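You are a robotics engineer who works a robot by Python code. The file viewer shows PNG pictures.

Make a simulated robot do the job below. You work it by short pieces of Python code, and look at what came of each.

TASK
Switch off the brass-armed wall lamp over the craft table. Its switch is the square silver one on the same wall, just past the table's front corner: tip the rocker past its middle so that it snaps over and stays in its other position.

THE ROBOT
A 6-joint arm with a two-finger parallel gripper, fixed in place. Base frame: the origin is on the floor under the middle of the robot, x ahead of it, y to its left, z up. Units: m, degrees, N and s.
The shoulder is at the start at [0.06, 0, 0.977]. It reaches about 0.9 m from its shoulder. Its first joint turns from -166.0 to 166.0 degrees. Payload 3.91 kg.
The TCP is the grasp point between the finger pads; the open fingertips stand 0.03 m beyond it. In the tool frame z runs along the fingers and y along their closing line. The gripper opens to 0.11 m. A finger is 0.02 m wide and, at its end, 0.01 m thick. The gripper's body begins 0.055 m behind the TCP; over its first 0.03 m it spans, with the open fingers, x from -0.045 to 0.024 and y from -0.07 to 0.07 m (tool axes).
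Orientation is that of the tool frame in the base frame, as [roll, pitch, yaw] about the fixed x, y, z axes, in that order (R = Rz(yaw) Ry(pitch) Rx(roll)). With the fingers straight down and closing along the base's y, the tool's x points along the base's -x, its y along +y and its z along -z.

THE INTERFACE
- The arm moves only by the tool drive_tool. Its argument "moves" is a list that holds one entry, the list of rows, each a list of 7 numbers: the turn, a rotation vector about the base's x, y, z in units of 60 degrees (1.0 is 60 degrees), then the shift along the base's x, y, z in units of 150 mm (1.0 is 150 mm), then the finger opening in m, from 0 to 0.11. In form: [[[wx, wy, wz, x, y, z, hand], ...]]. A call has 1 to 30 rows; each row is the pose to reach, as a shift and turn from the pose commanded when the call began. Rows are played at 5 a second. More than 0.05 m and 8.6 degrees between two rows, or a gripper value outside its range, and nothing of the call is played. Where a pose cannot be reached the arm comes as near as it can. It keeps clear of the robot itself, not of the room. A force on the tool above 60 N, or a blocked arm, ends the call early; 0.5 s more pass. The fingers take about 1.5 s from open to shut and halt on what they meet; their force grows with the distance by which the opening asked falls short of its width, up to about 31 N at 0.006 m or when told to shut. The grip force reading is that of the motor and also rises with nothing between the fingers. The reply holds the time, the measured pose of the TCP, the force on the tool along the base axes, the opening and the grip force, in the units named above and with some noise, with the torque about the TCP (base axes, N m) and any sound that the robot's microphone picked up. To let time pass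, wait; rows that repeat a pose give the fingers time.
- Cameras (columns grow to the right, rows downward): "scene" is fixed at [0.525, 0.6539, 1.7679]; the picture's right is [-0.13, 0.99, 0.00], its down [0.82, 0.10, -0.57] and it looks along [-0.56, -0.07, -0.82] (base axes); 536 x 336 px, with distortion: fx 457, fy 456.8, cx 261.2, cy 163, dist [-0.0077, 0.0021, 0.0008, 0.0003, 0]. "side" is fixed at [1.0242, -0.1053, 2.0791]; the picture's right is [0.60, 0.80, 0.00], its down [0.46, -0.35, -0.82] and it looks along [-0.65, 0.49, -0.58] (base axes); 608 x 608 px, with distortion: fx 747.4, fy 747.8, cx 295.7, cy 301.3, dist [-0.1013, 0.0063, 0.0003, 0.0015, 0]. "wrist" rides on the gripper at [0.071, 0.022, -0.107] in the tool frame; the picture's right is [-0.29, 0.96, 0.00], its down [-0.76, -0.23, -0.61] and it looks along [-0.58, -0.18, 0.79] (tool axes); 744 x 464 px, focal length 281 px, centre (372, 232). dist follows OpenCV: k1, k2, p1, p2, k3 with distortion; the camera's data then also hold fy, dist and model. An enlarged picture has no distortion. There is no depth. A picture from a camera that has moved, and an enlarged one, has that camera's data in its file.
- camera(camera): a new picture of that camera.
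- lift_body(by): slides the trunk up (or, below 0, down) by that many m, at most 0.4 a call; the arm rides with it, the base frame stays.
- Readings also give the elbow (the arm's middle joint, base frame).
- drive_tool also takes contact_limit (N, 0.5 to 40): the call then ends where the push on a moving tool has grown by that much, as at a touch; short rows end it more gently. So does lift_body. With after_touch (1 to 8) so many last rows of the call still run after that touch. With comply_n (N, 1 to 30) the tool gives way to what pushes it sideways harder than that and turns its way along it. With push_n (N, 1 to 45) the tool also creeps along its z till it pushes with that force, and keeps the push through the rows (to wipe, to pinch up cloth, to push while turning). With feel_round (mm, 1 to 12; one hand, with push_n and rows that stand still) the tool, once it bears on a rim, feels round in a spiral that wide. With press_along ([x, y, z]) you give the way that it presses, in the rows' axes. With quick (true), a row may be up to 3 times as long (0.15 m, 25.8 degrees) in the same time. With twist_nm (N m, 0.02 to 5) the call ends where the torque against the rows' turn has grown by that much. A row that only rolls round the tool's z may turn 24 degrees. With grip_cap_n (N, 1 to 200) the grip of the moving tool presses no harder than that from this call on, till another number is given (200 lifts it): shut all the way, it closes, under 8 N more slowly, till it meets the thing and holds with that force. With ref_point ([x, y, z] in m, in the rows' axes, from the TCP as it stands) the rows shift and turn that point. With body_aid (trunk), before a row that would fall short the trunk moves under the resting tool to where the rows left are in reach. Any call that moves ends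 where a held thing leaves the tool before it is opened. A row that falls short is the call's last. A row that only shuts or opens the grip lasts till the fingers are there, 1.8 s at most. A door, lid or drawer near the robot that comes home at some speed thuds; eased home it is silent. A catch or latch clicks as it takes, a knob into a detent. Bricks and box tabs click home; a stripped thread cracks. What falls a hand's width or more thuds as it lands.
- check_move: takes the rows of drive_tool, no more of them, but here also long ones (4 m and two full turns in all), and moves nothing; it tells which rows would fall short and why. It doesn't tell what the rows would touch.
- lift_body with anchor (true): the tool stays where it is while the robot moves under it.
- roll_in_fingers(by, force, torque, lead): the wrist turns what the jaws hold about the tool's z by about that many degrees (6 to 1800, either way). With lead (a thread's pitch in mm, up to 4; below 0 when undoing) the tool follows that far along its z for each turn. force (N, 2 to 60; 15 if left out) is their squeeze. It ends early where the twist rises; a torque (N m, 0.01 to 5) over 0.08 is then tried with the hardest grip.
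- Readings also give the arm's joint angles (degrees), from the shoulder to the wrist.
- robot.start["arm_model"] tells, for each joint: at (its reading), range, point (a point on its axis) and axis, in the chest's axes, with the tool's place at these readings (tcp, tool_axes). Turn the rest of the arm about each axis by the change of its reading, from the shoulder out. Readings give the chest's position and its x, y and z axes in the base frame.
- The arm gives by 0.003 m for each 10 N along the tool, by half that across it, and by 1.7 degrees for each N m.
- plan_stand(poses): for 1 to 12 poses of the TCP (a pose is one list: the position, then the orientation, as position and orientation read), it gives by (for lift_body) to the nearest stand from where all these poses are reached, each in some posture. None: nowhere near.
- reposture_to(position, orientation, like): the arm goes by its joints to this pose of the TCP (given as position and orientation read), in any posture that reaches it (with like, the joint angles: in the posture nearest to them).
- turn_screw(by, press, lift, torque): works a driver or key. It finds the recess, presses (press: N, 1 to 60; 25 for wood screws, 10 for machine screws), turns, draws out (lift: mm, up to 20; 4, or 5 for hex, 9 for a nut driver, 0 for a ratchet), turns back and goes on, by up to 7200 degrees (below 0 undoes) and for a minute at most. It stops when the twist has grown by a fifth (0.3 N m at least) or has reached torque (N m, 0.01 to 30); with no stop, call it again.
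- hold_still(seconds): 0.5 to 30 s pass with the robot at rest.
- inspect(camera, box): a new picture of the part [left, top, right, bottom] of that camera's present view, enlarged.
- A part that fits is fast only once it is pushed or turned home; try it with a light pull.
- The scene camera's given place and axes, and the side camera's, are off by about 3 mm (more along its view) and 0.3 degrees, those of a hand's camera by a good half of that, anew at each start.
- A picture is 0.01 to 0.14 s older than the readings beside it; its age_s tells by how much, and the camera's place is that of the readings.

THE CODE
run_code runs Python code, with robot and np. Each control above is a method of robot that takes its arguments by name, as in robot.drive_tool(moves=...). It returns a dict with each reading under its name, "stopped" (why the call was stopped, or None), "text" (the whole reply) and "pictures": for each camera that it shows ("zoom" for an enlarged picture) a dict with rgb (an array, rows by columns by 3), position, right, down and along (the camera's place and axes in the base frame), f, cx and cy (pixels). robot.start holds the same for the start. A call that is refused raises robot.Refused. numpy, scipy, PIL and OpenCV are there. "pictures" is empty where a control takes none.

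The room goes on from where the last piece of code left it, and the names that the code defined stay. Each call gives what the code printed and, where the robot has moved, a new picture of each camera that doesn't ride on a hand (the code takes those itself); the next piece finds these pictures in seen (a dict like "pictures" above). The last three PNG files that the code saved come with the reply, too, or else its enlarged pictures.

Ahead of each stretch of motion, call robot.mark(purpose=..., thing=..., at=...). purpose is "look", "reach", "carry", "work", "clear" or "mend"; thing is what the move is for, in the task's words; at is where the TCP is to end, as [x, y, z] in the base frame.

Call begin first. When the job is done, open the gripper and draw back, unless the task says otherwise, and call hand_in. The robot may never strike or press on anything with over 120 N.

Request:
begin()

```text
The code runs in /workdir/runs/start0.
t: 0.0
position: [0.1138, 0.3816, 1.2375]
orientation: [-179.9, 0.0, 180.0]
wrist_force: [-0.3, -0.2, -0.1]
ft_torque: [0.02, -0.01, 0.0]
grip_width: 0.1102
grasp_force: 0.0
joint angles: [-82.0, 14.9, 0.0, 51.7, 0.0, 113.4, 82.0]
elbow: [0.0722, 0.0635, 1.338]
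trunk travel left (down, up): [-0.417, 0.173]
chest position: [-0.0002, 0.0008, 0.9769]
chest axes: [[1.0, 0.0, 0.0002], [0.0, 1.0, -0.0012], [-0.0002, 0.0012, 1.0]]
at 0 s; pictures: scene, side
```

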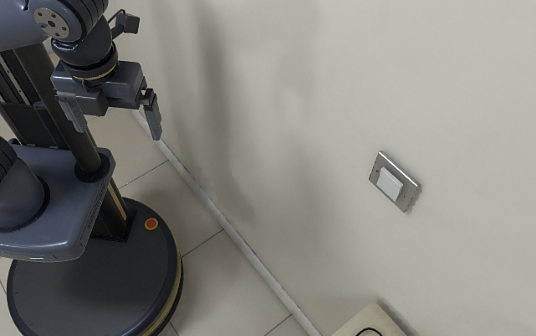

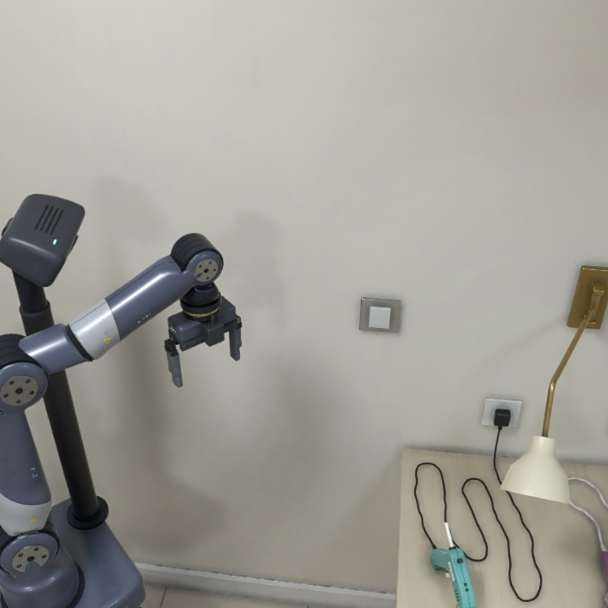

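```python
from PIL import Image
print(robot.start.keys())
print(robot.start['arm_model'])
for k,v in robot.start['pictures'].items():
    print(k,{a:b for a,b in v.items() if a!='rgb'})
a=robot.inspect(camera='scene',box=[355,140,435,220]); za=a['pictures']['zoom']
b=robot.inspect(camera='side',box=[340,275,420,355]); zb=b['pictures']['zoom']
w=robot.camera(camera='wrist'); w0=w['pictures']['wrist']
for z in (za,zb,w0): print(z['rgb'].shape,{a:b for a,b in z.items() if a!='rgb'})
Image.fromarray(za['rgb']).save('a.png');Image.fromarray(zb['rgb']).save('b.png');Image.fromarray(w0['rgb']).save('w.png')
```

```text
dict_keys(['stopped', 'text', 't', 'position', 'orientation', 'wrist_force', 'ft_torque', 'grip_width', 'grasp_force', 'joint angles', 'elbow', 'trunk travel left (down, up)', 'chest position', 'chest axes', 'pictures', 'arm_model'])
{'at': [-82.01, 14.86, 0.0, 51.71, 0.0, 113.43, 82.01], 'range': [[-164.0, 164.0], [-84.0, 118.0], [0.0, 0.0], [2.0, 152.0], [-164.0, 164.0], [-115.0, 115.0], [-172.0, 172.0]], 'point': [[0.0602, -0.001, -0.1655], [0.0602, -0.0012, 0.0001], [0.0641, 0.0264, 0.1057], [0.0692, 0.0621, 0.3597], [0.0846, 0.1716, 0.3751], [0.1137, 0.3791, 0.4662], [0.1137, 0.3792, 0.3962]], 'axis': [[-0.0002, 0.0012, -1.0], [-0.9903, 0.1389, 0.0004], [0.0, 0.0, 0.0], [-0.9903, 0.1389, 0.0004], [0.1276, 0.9082, 0.3987], [-0.9903, 0.139, 0.0003], [-0.0001, 0.0012, -1.0]], 'slides': [False, False, False, False, False, False, False], 'tcp': [0.1137, 0.3794, 0.2612], 'tool_axes': [[-1.0, 0.0, 0.0001], [0.0, 1.0, 0.0012], [-0.0001, 0.0012, -1.0]]}
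scene {'position': array([0.525 , 0.6539, 1.7679]), 'right': array([-0.1254,  0.9921,  0.    ]), 'down': array([ 0.8163,  0.1031, -0.5684]), 'along': array([-0.5639, -0.0713, -0.8228]), 'f': 457.0, 'cx': 261.2, 'cy': 163.0, 'fy': 456.8, 'dist': array([-0.0077,  0.0021,  0.0008,  0.0003,  0.    ]), 'model': 'radial', 'age_s': 0.113}
wrist {'position': array([0.042 , 0.4053, 1.3425]), 'right': array([ 0.2906,  0.9568, -0.002 ]), 'down': array([ 0.76  , -0.2296,  0.608 ]), 'along': array([ 0.5813, -0.1783, -0.7939]), 'f': 281.1, 'cx': 372.0, 'cy': 232.0, 'age_s': 0.042}
side {'position': array([ 1.0242, -0.1053,  2.0791]), 'right': array([0.6025, 0.7981, 0.    ]), 'down': array([ 0.4601, -0.3473, -0.8172]), 'along': array([-0.6522,  0.4923, -0.5764]), 'f': 747.4, 'cx': 295.7, 'cy': 301.3, 'fy': 747.8, 'dist': array([-0.1013,  0.0063,  0.0003,  0.0015,  0.    ]), 'model': 'radial', 'age_s': 0.057}
(332, 536, 3) {'position': array([0.525 , 0.6539, 1.7679]), 'right': array([-0.1254,  0.9921,  0.    ]), 'down': array([ 0.8163,  0.1031, -0.5684]), 'along': array([-0.5639, -0.0713, -0.8228]), 'f': 1893.0, 'cx': -286.7, 'cy': 95.5, 'age_s': 0.113}
(608, 608, 3) {'position': array([ 1.0242, -0.1053,  2.0791]), 'right': array([0.6025, 0.7981, 0.    ]), 'down': array([ 0.4601, -0.3473, -0.8172]), 'along': array([-0.6522,  0.4923, -0.5764]), 'f': 5657.5, 'cx': -335.6, 'cy': 200.2, 'age_s': 0.057}
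(464, 744, 3) {'position': array([0.042 , 0.4053, 1.3425]), 'right': array([ 0.2906,  0.9568, -0.002 ]), 'down': array([ 0.76  , -0.2296,  0.608 ]), 'along': array([ 0.5813, -0.1783, -0.7939]), 'f': 281.1, 'cx': 372.0, 'cy': 232.0, 'age_s': 0.042}
at 0 s; pictures: a.png, b.png, w.png
```

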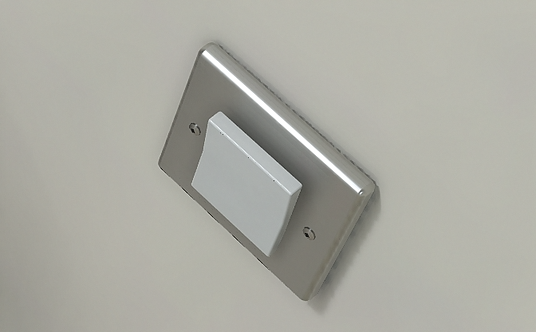

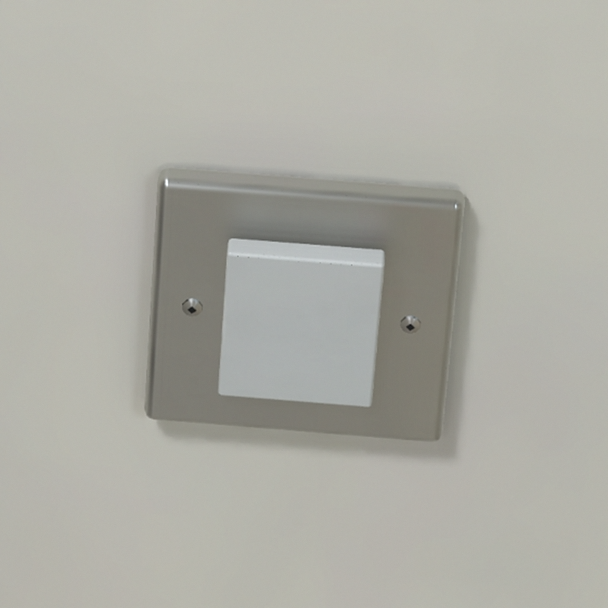

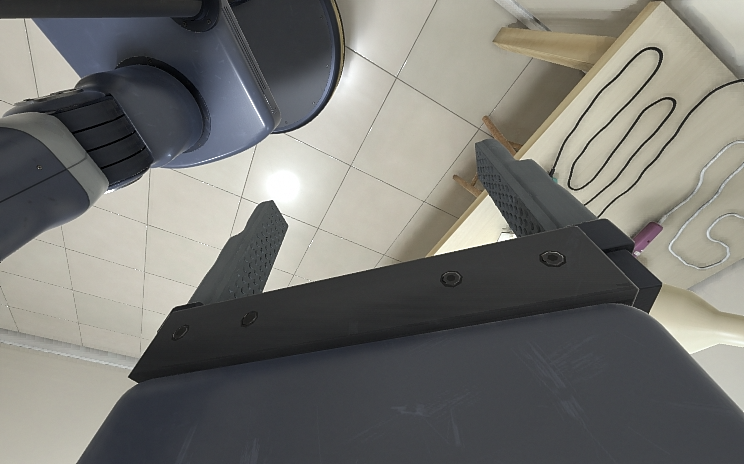

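```python
import cv2
def ray(c,uv):
    u,v=uv
    if 'dist' in c:
        K=np.array([[c['f'],0,c['cx']],[0,c['fy'],c['cy']],[0,0,1]])
        x,y=cv2.undistortPoints(np.array([[[u,v]]],float),K,np.array(c['dist']))[0,0]
    else:
        x,y=(u-c['cx'])/c['f'],(v-c['cy'])/c['f']
    d=x*np.array(c['right'])+y*np.array(c['down'])+np.array(c['along'])
    return np.array(c['position']),d/np.linalg.norm(d)
def tri(*obs):
    A=np.zeros((3,3));b=np.zeros(3);rs=[ray(c,uv) for c,uv in obs]
    for p,d in rs:
        M=np.eye(3)-np.outer(d,d);A+=M;b+=M@p
    X=np.linalg.solve(A,b)
    return X,[np.linalg.norm(np.cross(X-p,d)) for p,d in rs]
np.set_printoptions(precision=4,suppress=True)
for n,p,q in [('sl',(195,129),(192,307)),('sr',(309,233),(410,324)),('rTLf',(210,122),(228,255)),('rTRf',(292,195),(384,267)),('rTLb',(220,111),(230,238)),('rTRb',(302,185),(385,250)),('rBL',(191,184),(219,394)),('rBR',(268,256),(371,407))]:
    print(n,*tri((za,p),(zb,q)))
a=robot.inspect(camera='scene',box=[350,150,445,215]); za2=a['pictures']['zoom']
Image.fromarray(za2['rgb']).resize((za2['rgb'].shape[1]*2,za2['rgb'].shape[0]*2),Image.LANCZOS).save('a.png')
print(za2['rgb'].shape)
b=robot.inspect(camera='side',box=[380,380,608,608]); zl0=b['pictures']['zoom']
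Image.fromarray(zl0['rgb']).save('b.png')
```

```text
sl [0.0797 0.7946 1.1285] [np.float64(0.0008808920412964), np.float64(0.0008808920412965799)]
sr [0.1236 0.8377 1.1291] [np.float64(0.0007966670432077716), np.float64(0.0007966670432077139)]
rTLf [0.093  0.7948 1.154 ] [np.float64(0.0005199900638725918), np.float64(0.0005199900638723159)]
rTRf [0.1239 0.8248 1.1548] [np.float64(0.0009271204646231694), np.float64(0.0009271204646233386)]
rTLb [0.0894 0.7982 1.1566] [np.float64(0.0008057662217935929), np.float64(0.0008057662217936281)]
rTRb [0.1205 0.8281 1.1573] [np.float64(0.0009192314806599767), np.float64(0.0009192314806596726)]
rBL [0.0889 0.7984 1.1014] [np.float64(0.0010883492650978377), np.float64(0.0010883492650979518)]
rBR [0.1197 0.8288 1.1015] [np.float64(0.0011425215716341836), np.float64(0.0011425215716345245)]
(332, 536, 3)
at 0 s; pictures: a.png, b.png
```

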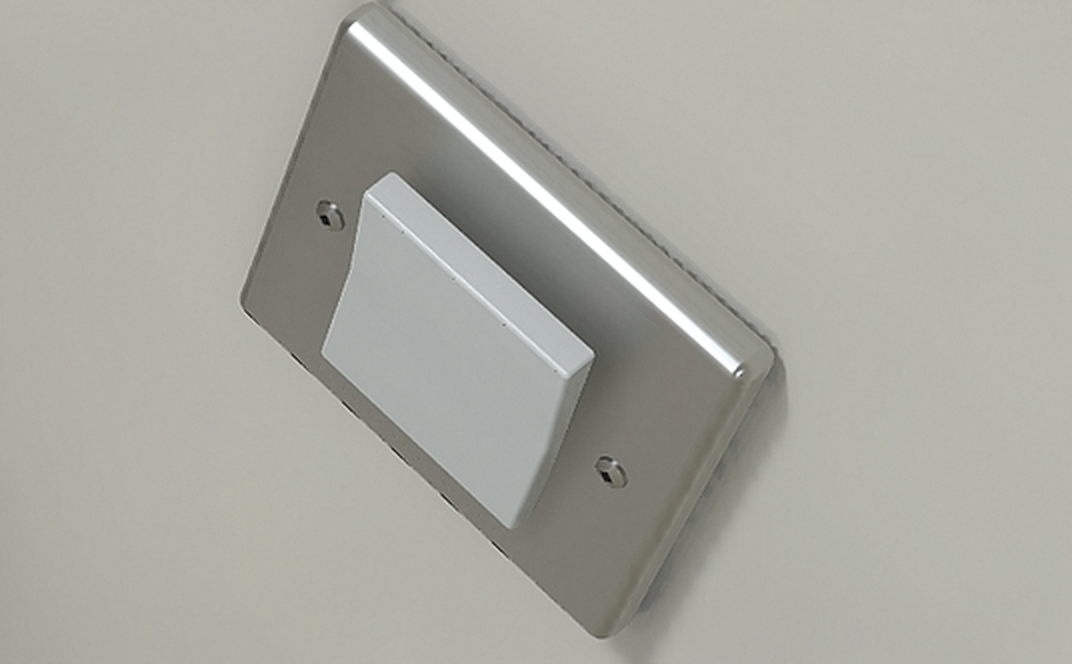

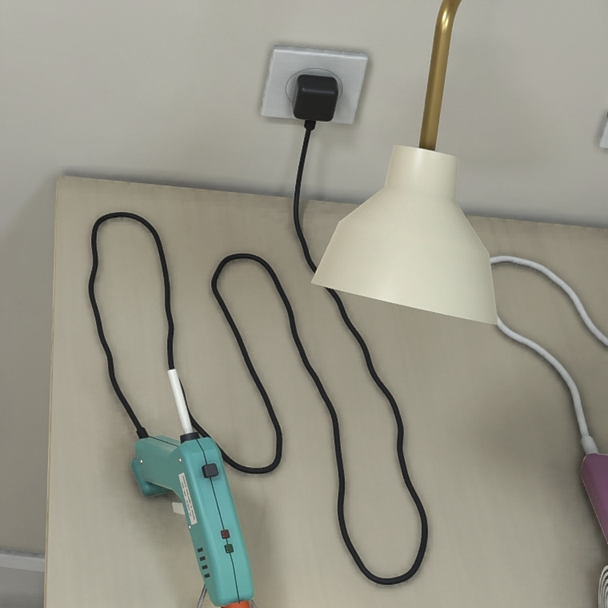

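```python
from scipy.spatial.transform import Rotation as Ro
wa=np.radians(44.4); t_w=np.array([np.cos(wa),np.sin(wa),0]); n_w=np.array([-np.sin(wa),np.cos(wa),0]); up=np.array([0,0,1.])
P=np.array([0.1072,0.8110,1.144])   # on the raised half
def frame(yaw,pitch,roll):
    y,p=np.radians([yaw,pitch]); z=np.array([np.cos(y)*np.cos(p),np.sin(y)*np.cos(p),-np.sin(p)])
    x=up-z*(up@z);x/=np.linalg.norm(x)
    return Ro.from_matrix(np.c_[x,np.cross(z,x),z])*Ro.from_euler('z',roll,degrees=True)
p0=np.array(robot.start['position']);R0=Ro.from_euler('xyz',robot.start['orientation'],degrees=True)
def path(p0,R0,p1,R1,N,g):
    rv=(R1*R0.inv()).as_rotvec(degrees=True)
    v=np.minimum(1,np.minimum(np.arange(1,N+1)/3.5,np.arange(N,0,-1)/4.5)); s=np.cumsum(v)/v.sum()
    return [[*(rv*k/60),*((p1-p0)*k/0.15),g(k)] for k in s],np.linalg.norm(rv),np.linalg.norm(rv)*np.max(v/v.sum())
for yaw in (134.4,128,124):
  for roll in (0,-90,90):
    R1=frame(yaw,0,roll);z=R1.as_matrix()[:,2]
    p1=P-0.03*z-0.035*n_w
    rows,ang,mx=path(p0,R0,p1,R1,20,lambda k:float(max(0,0.11*(1-k/0.7))))
    last=list(rows[-1]); last[3:6]=(p1+0.045*n_w-p0)/0.15
    r=robot.check_move(moves=[[list(map(float,x)) for x in rows+[last]]])
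    print(yaw,roll,round(ang),round(mx,1),R1.as_matrix()[:,0],r['text'])
a=robot.inspect(camera='scene',box=[40,70,190,160]); Image.fromarray(a['pictures']['zoom']['rgb']).save('a.png')
b=robot.inspect(camera='side',box=[150,290,260,400]); Image.fromarray(b['pictures']['zoom']['rgb']).save('b.png')
b=robot.inspect(camera='wrist',box=[420,120,744,380]); Image.fromarray(b['pictures']['zoom']['rgb']).save('w.png')
```

```text
134.4 0 99 5.8 [0. 0. 1.] every row is in reach
134.4 -90 98 5.8 [-0.7145 -0.6997  0.    ] every row is in reach
134.4 90 149 8.8 [0.7145 0.6997 0.    ] would fall short: row 2, 3, 4, 5, 6, 7, 8, 9, 10, 11, 12, 15, 16, 17, 18, 19, 20, 21 (row 2: joint 5 at its end (1 is at the shoulder); short by 0.004 m and 2.0 degrees; the last pose is in reach with the trunk moved by 0.05 m; with body_aid the robot looks for a place from which the rows are in reach)
128 0 101 6.0 [0. 0. 1.] every row is in reach
128 -90 96 5.7 [-0.788  -0.6157  0.    ] every row is in reach
128 90 153 9.1 [0.788  0.6157 0.    ] would fall short: row 3, 4, 5, 6, 7, 8, 9, 10, 17, 18, 19, 20, 21 (row 3: joint 5 at its end (1 is at the shoulder); short by 0.02 m and 8.0 degrees; another posture of the arm reaches the last pose; with body_aid the robot looks for a place from which the rows are in reach)
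124 0 103 6.1 [0. 0. 1.] every row is in reach
124 -90 95 5.6 [-0.829  -0.5592  0.    ] every row is in reach
124 90 156 9.2 [0.829  0.5592 0.    ] would fall short: row 3, 4, 5, 6, 7, 8, 19, 20, 21 (row 3: joint 5 at its end (1 is at the shoulder); short by 0.02 m and 8.0 degrees; another posture of the arm reaches the last pose; with body_aid the robot looks for a place from which the rows are in reach)
at 0 s; pictures: scene, side, a.png, b.png, w.png
```

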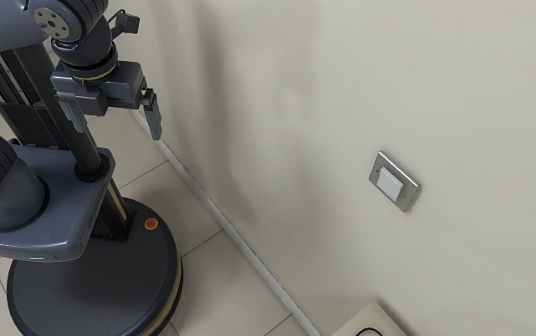

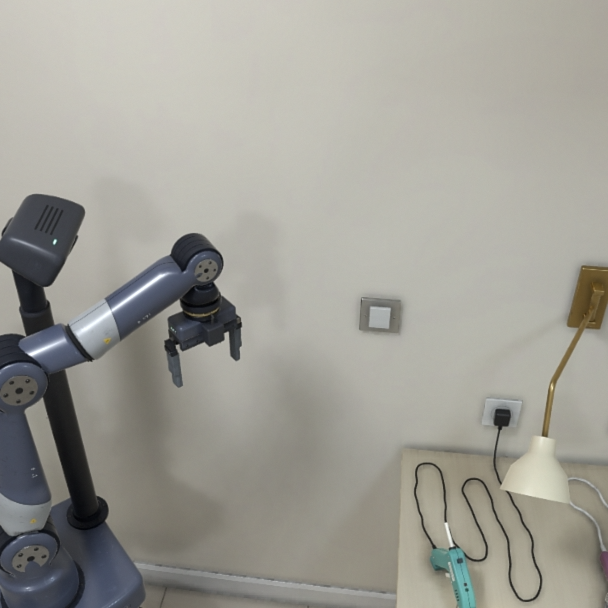

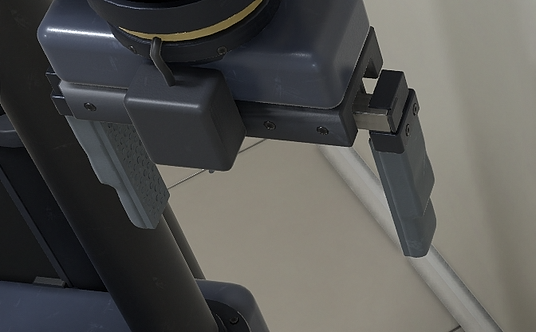

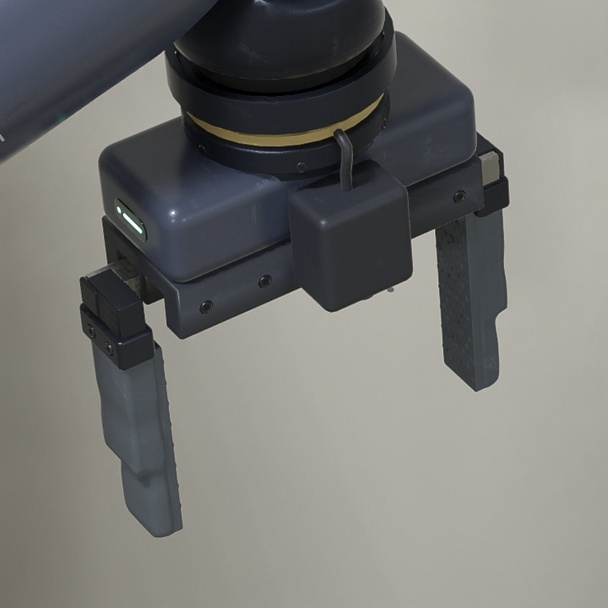

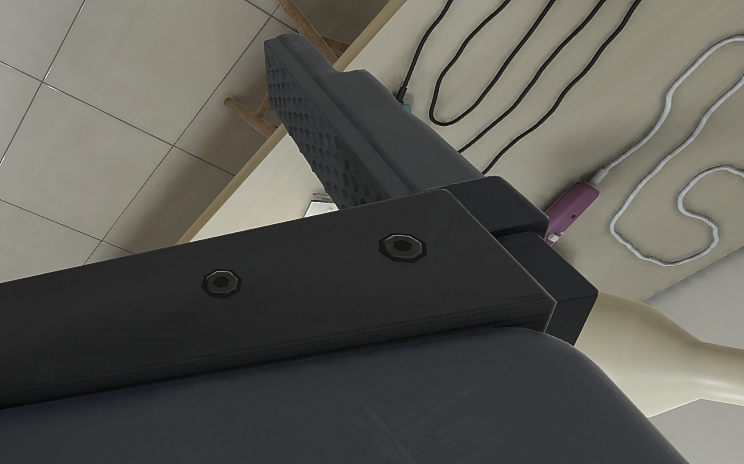

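```python
base_side=[robot.camera(camera='side')['pictures']['side']['rgb'].astype(float) for _ in range(3)]
R1=frame(129,0,-90);z=R1.as_matrix()[:,2]
p1=P-0.03*z-0.03*n_w
rows,ang,mx=path(p0,R0,p1,R1,18,lambda k:float(max(0,0.11*(1-k/0.7))))
rows=[list(map(float,x)) for x in rows]
c=robot.check_move(moves=[rows]);print(c['text'],mx)
assert 'every row' in c['text']
robot.mark(purpose='reach',thing='the rocker of the square silver switch',at=p1.tolist())
r=robot.drive_tool(moves=[rows]);print(r['text'],p1,R1.as_euler('xyz',degrees=True))
za3=robot.inspect(camera='scene',box=[330,145,440,215])['pictures']['zoom']
zb3=robot.inspect(camera='side',box=[330,270,430,370])['pictures']['zoom']
w3=robot.camera(camera='wrist')['pictures']['wrist']
for n,z_ in zip('abw',(za3,zb3,w3)): Image.fromarray(z_['rgb']).save(n+'.png')
```

```text
every row is in reach 6.459810141076333
t: 4.7
position: [0.1449, 0.7664, 1.1419]
orientation: [89.9, 0.1, -141.1]
wrist_force: [0.2, -0.1, -1.2]
ft_torque: [0.0, -0.02, 0.03]
grip_width: 0.0
grasp_force: 22.2
joint angles: [-70.5, 61.4, 0.0, 29.2, 90.5, 58.4, -0.8]
elbow: [0.1603, 0.2883, 1.1778]
joints allow a turn about the tool's z of: [170.0, -170.0]
trunk travel left (down, up): [-0.417, 0.173]
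chest position: [0.0, 0.0016, 0.9755]
chest axes: [[1.0, 0.0, -0.0002], [0.0, 1.0, -0.002], [0.0002, 0.002, 1.0]] [0.1471 0.7663 1.144 ] [  90.   -0. -141.]
at 5 s; pictures: scene, side, a.png, b.png, w.png
```

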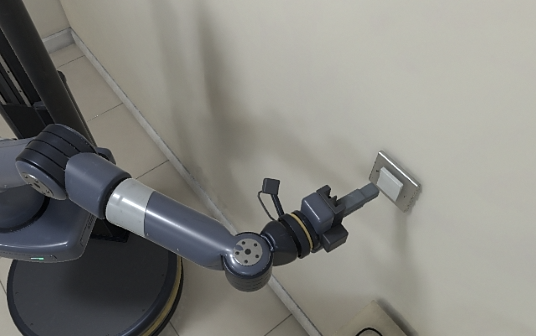

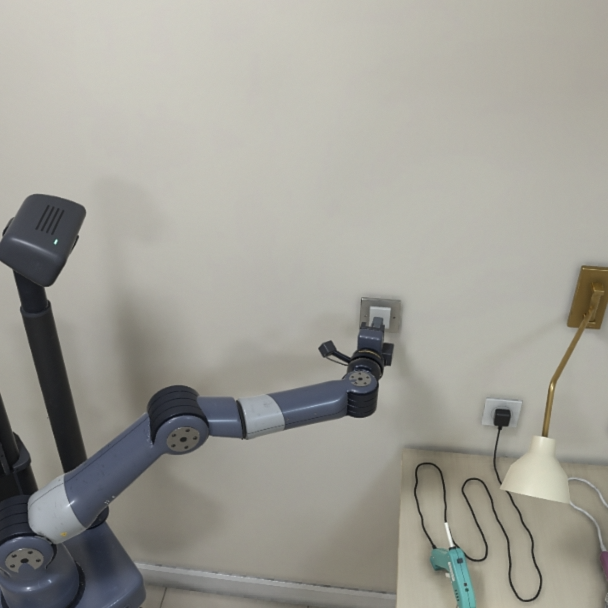

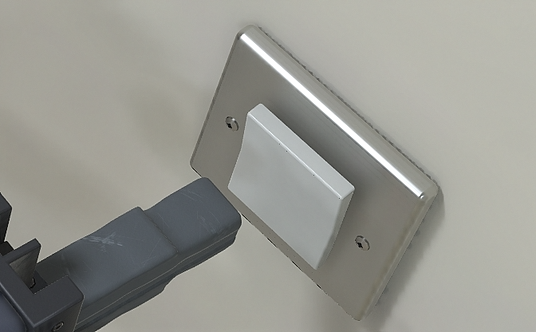

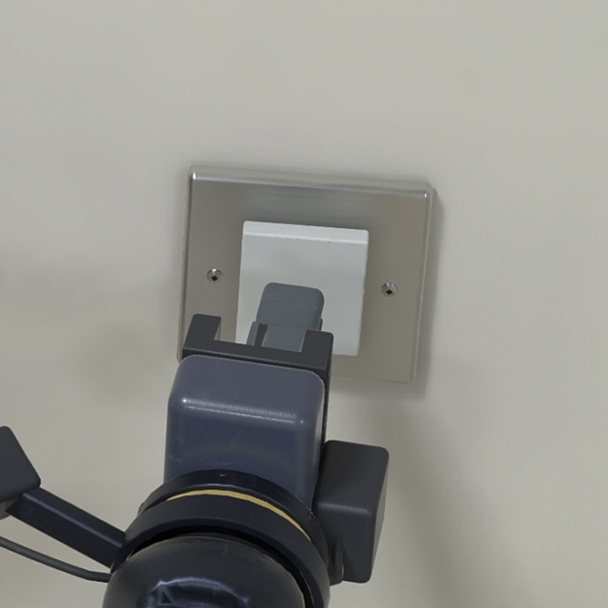

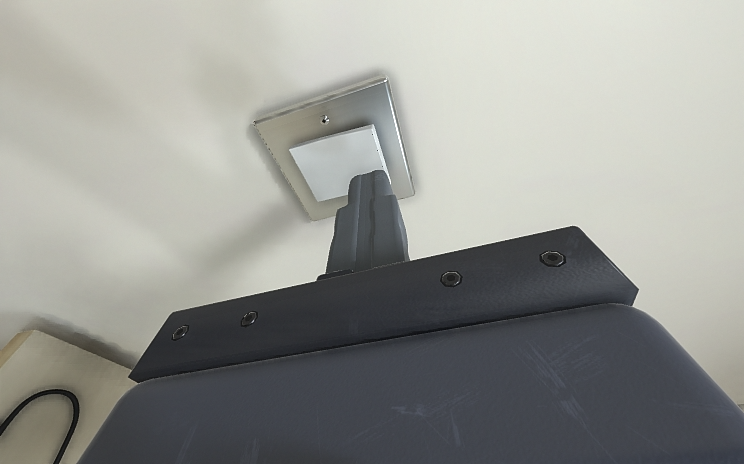

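```python
def loc(X): return np.array([(X-P)@t_w,(X-P)@n_w,X[2]-P[2]])
for n,p,q in [('tipL',(205,178),(267,284)),('tipR',(240,215),(323,290)),('sl',(232,123),(214,275))]:
    X,e=tri((za3,p),(zb3,q));print(n,X,loc(X),np.array(e))
X,e=tri((za3,(232,123)),(zb3,(214,275)),(w3,(325,119)));print(X,loc(X),np.array(e))
X,e=tri((za3,(246,114)),(zb3,(243,234)),(w3,(373,125)));print(X,loc(X),np.array(e))
print(robot.check_move(moves=[[[0,0,0,*map(float,n_w*d/0.15),0] for d in (0.02,0.03,0.04,0.045)]])['text'])
wz=robot.inspect(camera='wrist',box=[220,65,470,230])['pictures']['zoom'];Image.fromarray(wz['rgb']).save('w.png')
```

```text
tipL [0.1224 0.779  1.1567] [-0.0115 -0.0335  0.0127] [0.0008 0.0008]
tipR [0.1376 0.79   1.1588] [ 0.007  -0.0363  0.0148] [0.0016 0.0016]
sl [0.0796 0.7945 1.1288] [-0.0313  0.0075 -0.0152] [0.0009 0.0009]
[0.077  0.7963 1.1246] [-0.0319  0.0107 -0.0194] [0.0017 0.0015 0.0014]
[0.0905 0.7954 1.1511] [-0.0228  0.0006  0.0071] [0.0014 0.0018 0.0007]
every row is in reach
at 5 s; pictures: scene, side, w.png
```

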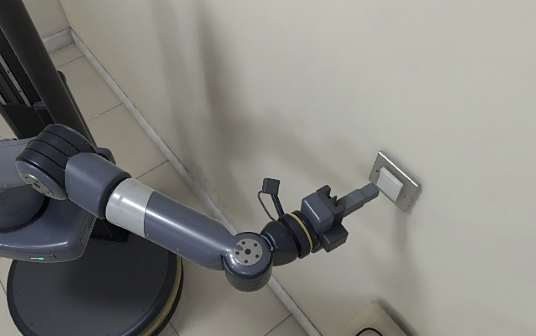

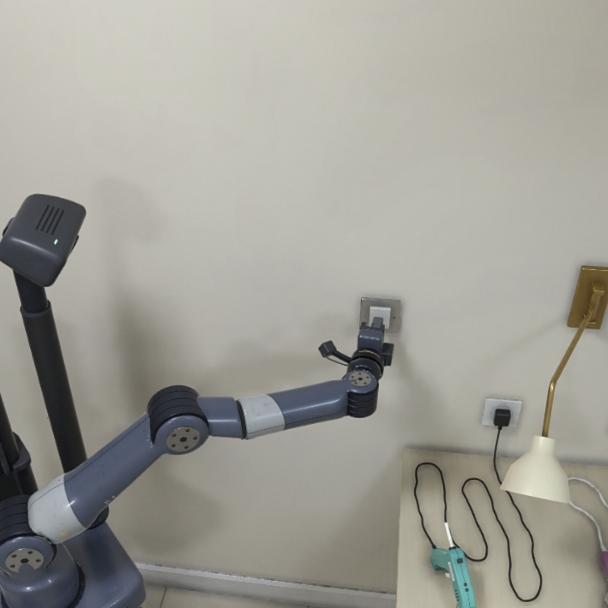

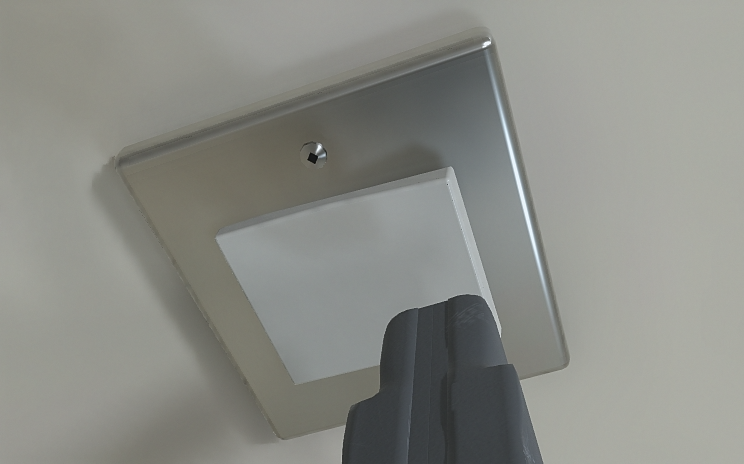

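```python
off=0.002*t_w-0.003*up
ds=[0.005,0.010,0.015,0.020,0.024,0.027,0.029]+list(np.arange(0.0305,0.0426,0.0012))
rows=[[0,0,0,*map(float,(n_w*d+off*min(1,d/0.02))/0.15),0] for d in ds]
robot.mark(purpose='work',thing='the rocker of the square silver switch',at=(np.array(r['position'])+off+0.037*n_w).tolist())
r2=robot.drive_tool(moves=[rows],contact_limit=8);print(r2['text']);print((np.array(r2['position'])-r['position'])@n_w)
za4=robot.inspect(camera='scene',box=[330,145,440,215])['pictures']['zoom']
zb4=robot.inspect(camera='side',box=[380,380,608,608])['pictures']['zoom']
w4=robot.inspect(camera='wrist',box=[220,85,490,260])['pictures']['zoom']
for n,z_ in zip('abw',(za4,zb4,w4)): Image.fromarray(z_['rgb']).save(n+'.png')
```

```text
t: 8.8
position: [0.1232, 0.7937, 1.1416]
orientation: [90.0, 0.1, -140.9]
wrist_force: [2.3, -1.3, 0.6]
ft_torque: [0.02, -0.01, 0.02]
grip_width: 0.0
grasp_force: 21.5
joint angles: [-73.1, 66.8, 0.0, 19.0, 87.3, 55.9, 4.8]
elbow: [0.155, 0.3111, 1.1494]
joints allow a turn about the tool's z of: [160.0, -170.0]
trunk travel left (down, up): [-0.417, 0.173]
chest position: [0.0002, 0.0016, 0.9755]
chest axes: [[1.0, 0.0002, -0.0004], [-0.0002, 1.0, -0.002], [0.0004, 0.002, 1.0]]
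heard: click
stopped in row 18: the force on the tool changed by as much as was asked; the commanded pose now lies on the row's line, as far along as the tool got
0.03468779864311555
at 9 s; pictures: scene, side, a.png, b.png, w.png
```

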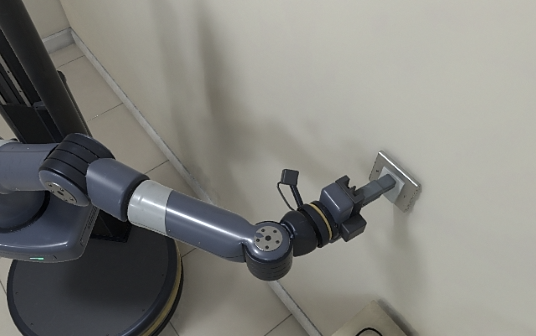

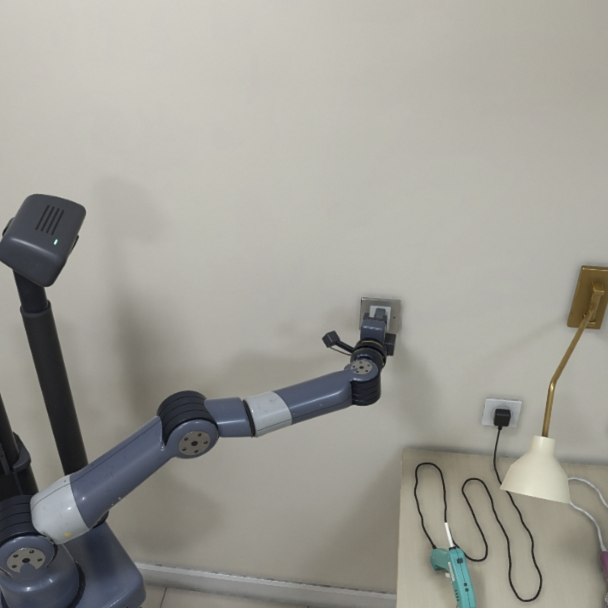

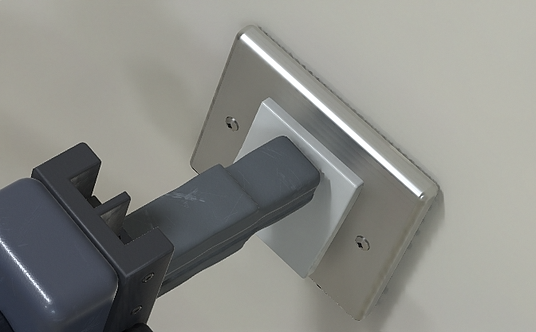

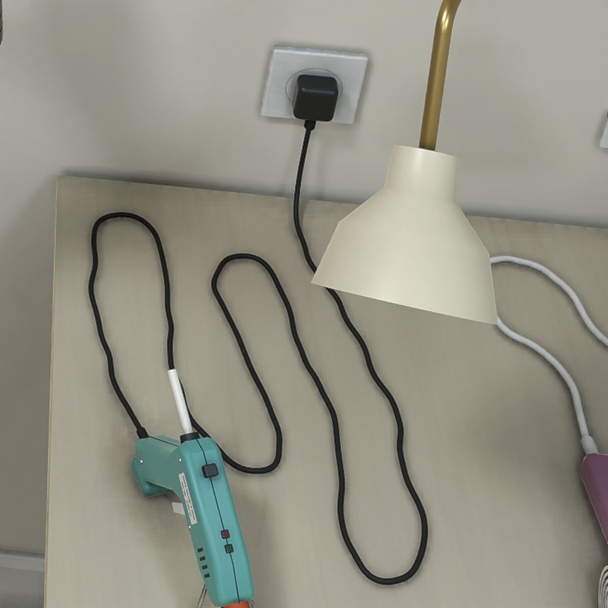

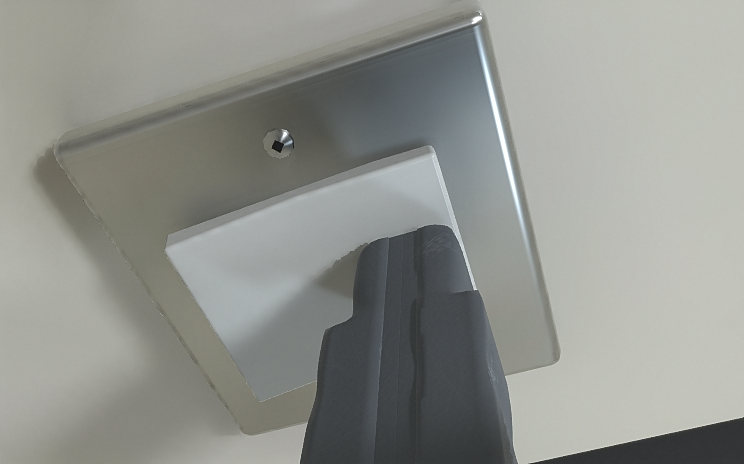

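```python
ds=[0.006,0.018,0.035,0.055,0.075,0.095,0.112,0.126,0.136,0.14]
gs=[0,0,0.014,0.028,0.042,0.056,0.07,0.084,0.098,0.11]
rows=[[0,0,0,*map(float,-n_w*d/0.15),g] for d,g in zip(ds,gs)]
c=robot.check_move(moves=[rows]);print(c['text']);assert 'every row' in c['text']
robot.mark(purpose='clear',thing='the square silver switch',at=(np.array(r2['position'])-0.14*n_w).tolist())
r3=robot.drive_tool(moves=[rows]);print(r3['text'])
za5=robot.inspect(camera='scene',box=[355,140,435,220])['pictures']['zoom']
zb5=robot.inspect(camera='side',box=[340,275,420,355])['pictures']['zoom']
Image.fromarray(np.hstack([za['rgb'],za5['rgb']])).save('a.png')
Image.fromarray(np.hstack([zb['rgb'],zb5['rgb']])).save('b.png')
now=np.mean([robot.camera(camera='side')['pictures']['side']['rgb'].astype(float) for _ in range(3)],0);bef=np.mean(base_side,0)
for n,(x0,y0,x1,y1) in dict(shade=(520,465,560,490),table=(545,560,590,605),table2=(480,590,510,607),wall=(400,50,550,150)).items():
    print(n,bef[y0:y1,x0:x1].mean((0,1)),now[y0:y1,x0:x1].mean((0,1)))
Image.fromarray(robot.camera(camera='wrist')['pictures']['wrist']['rgb']).save('w.png')
```

```text
every row is in reach
t: 11.3
position: [0.2207, 0.694, 1.1399]
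orientation: [89.9, 0.0, -141.1]
wrist_force: [-0.2, 0.2, -0.2]
ft_torque: [-0.02, -0.03, 0.01]
grip_width: 0.11
grasp_force: 0.0
joint angles: [-61.5, 53.9, 0.0, 43.7, 93.5, 67.7, -8.4]
elbow: [0.1923, 0.2436, 1.217]
joints allow a turn about the tool's z of: [180.0, -160.0]
trunk travel left (down, up): [-0.417, 0.173]
chest position: [0.0002, 0.0014, 0.9755]
chest axes: [[1.0, 0.0, -0.0004], [0.0, 1.0, -0.0018], [0.0004, 0.0018, 1.0]]
shade [209.6543 208.7913 188.7513] [209.2457 208.4363 188.5713]
table [168.963  164.9857 148.7895] [165.7939 162.4305 147.0066]
table2 [178.2392 173.5961 155.4405] [171.1157 168.0065 152.1706]
wall [181.9064 179.0977 169.5668] [180.8885 178.3156 169.1371]
at 11 s; pictures: scene, side, a.png, b.png, w.png
```

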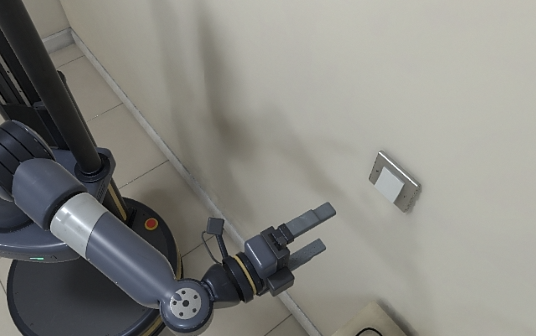

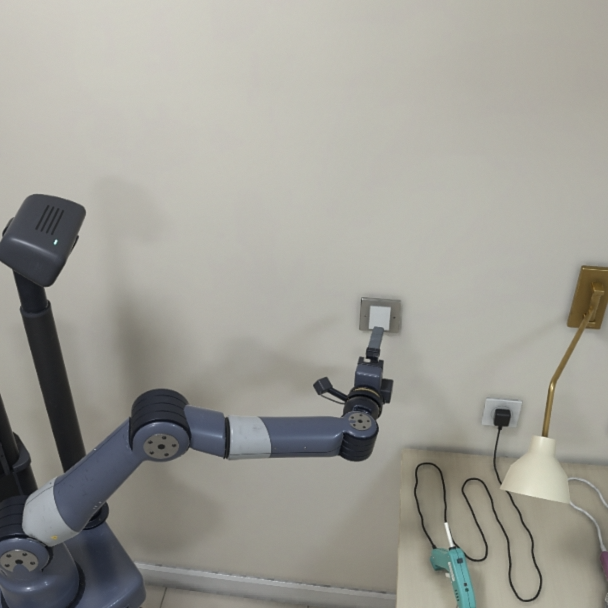

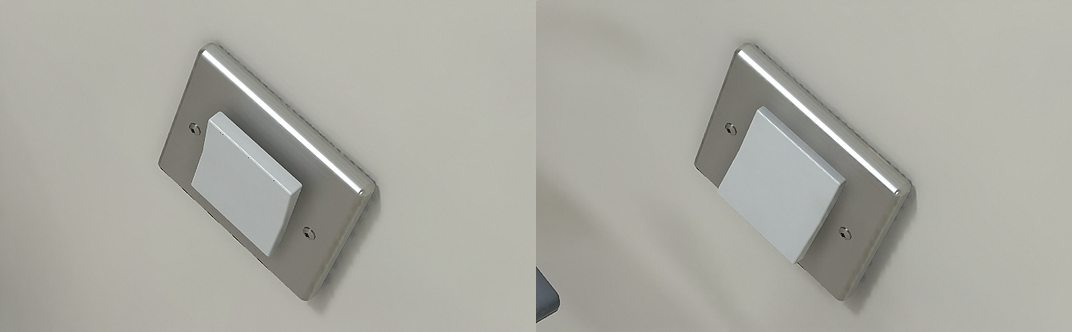

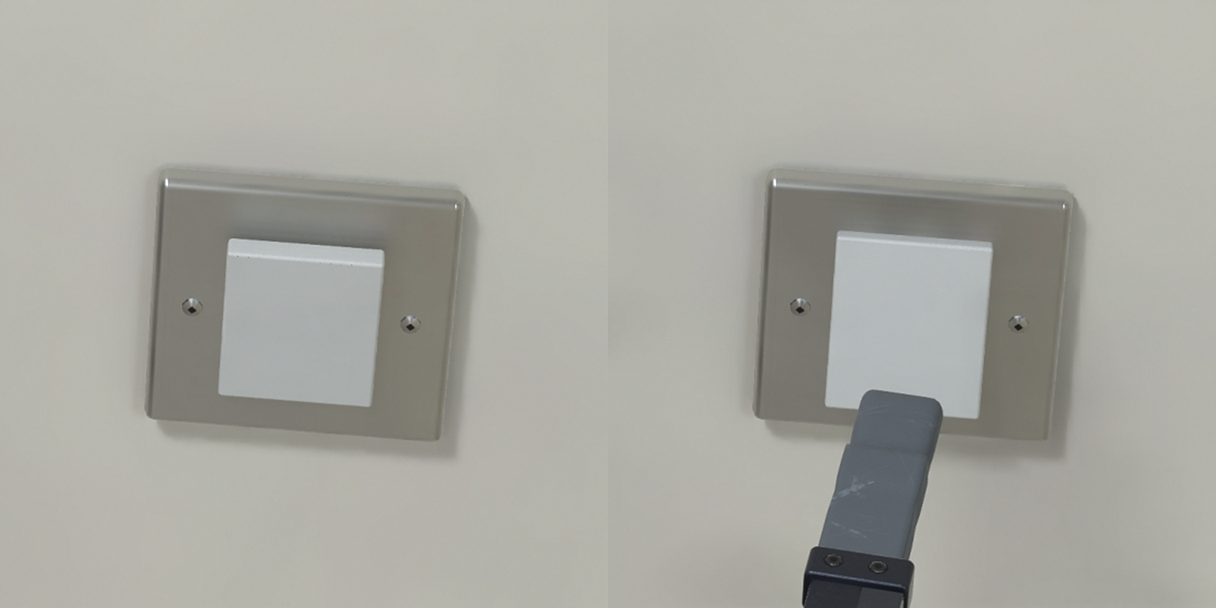

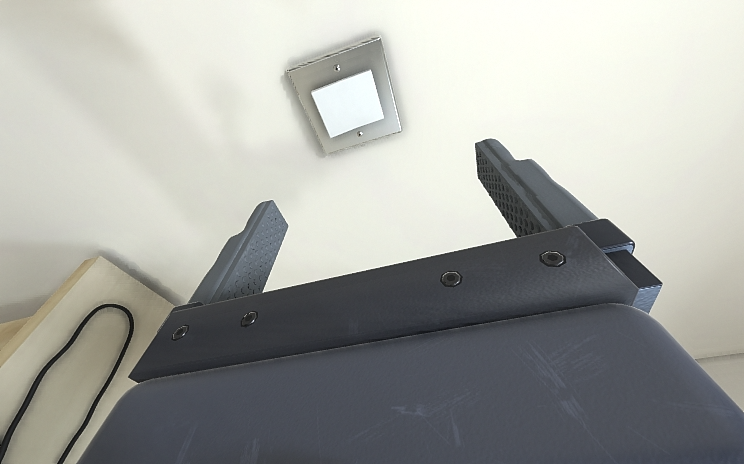

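Request:
hand_in()

```text
Handed in.
```

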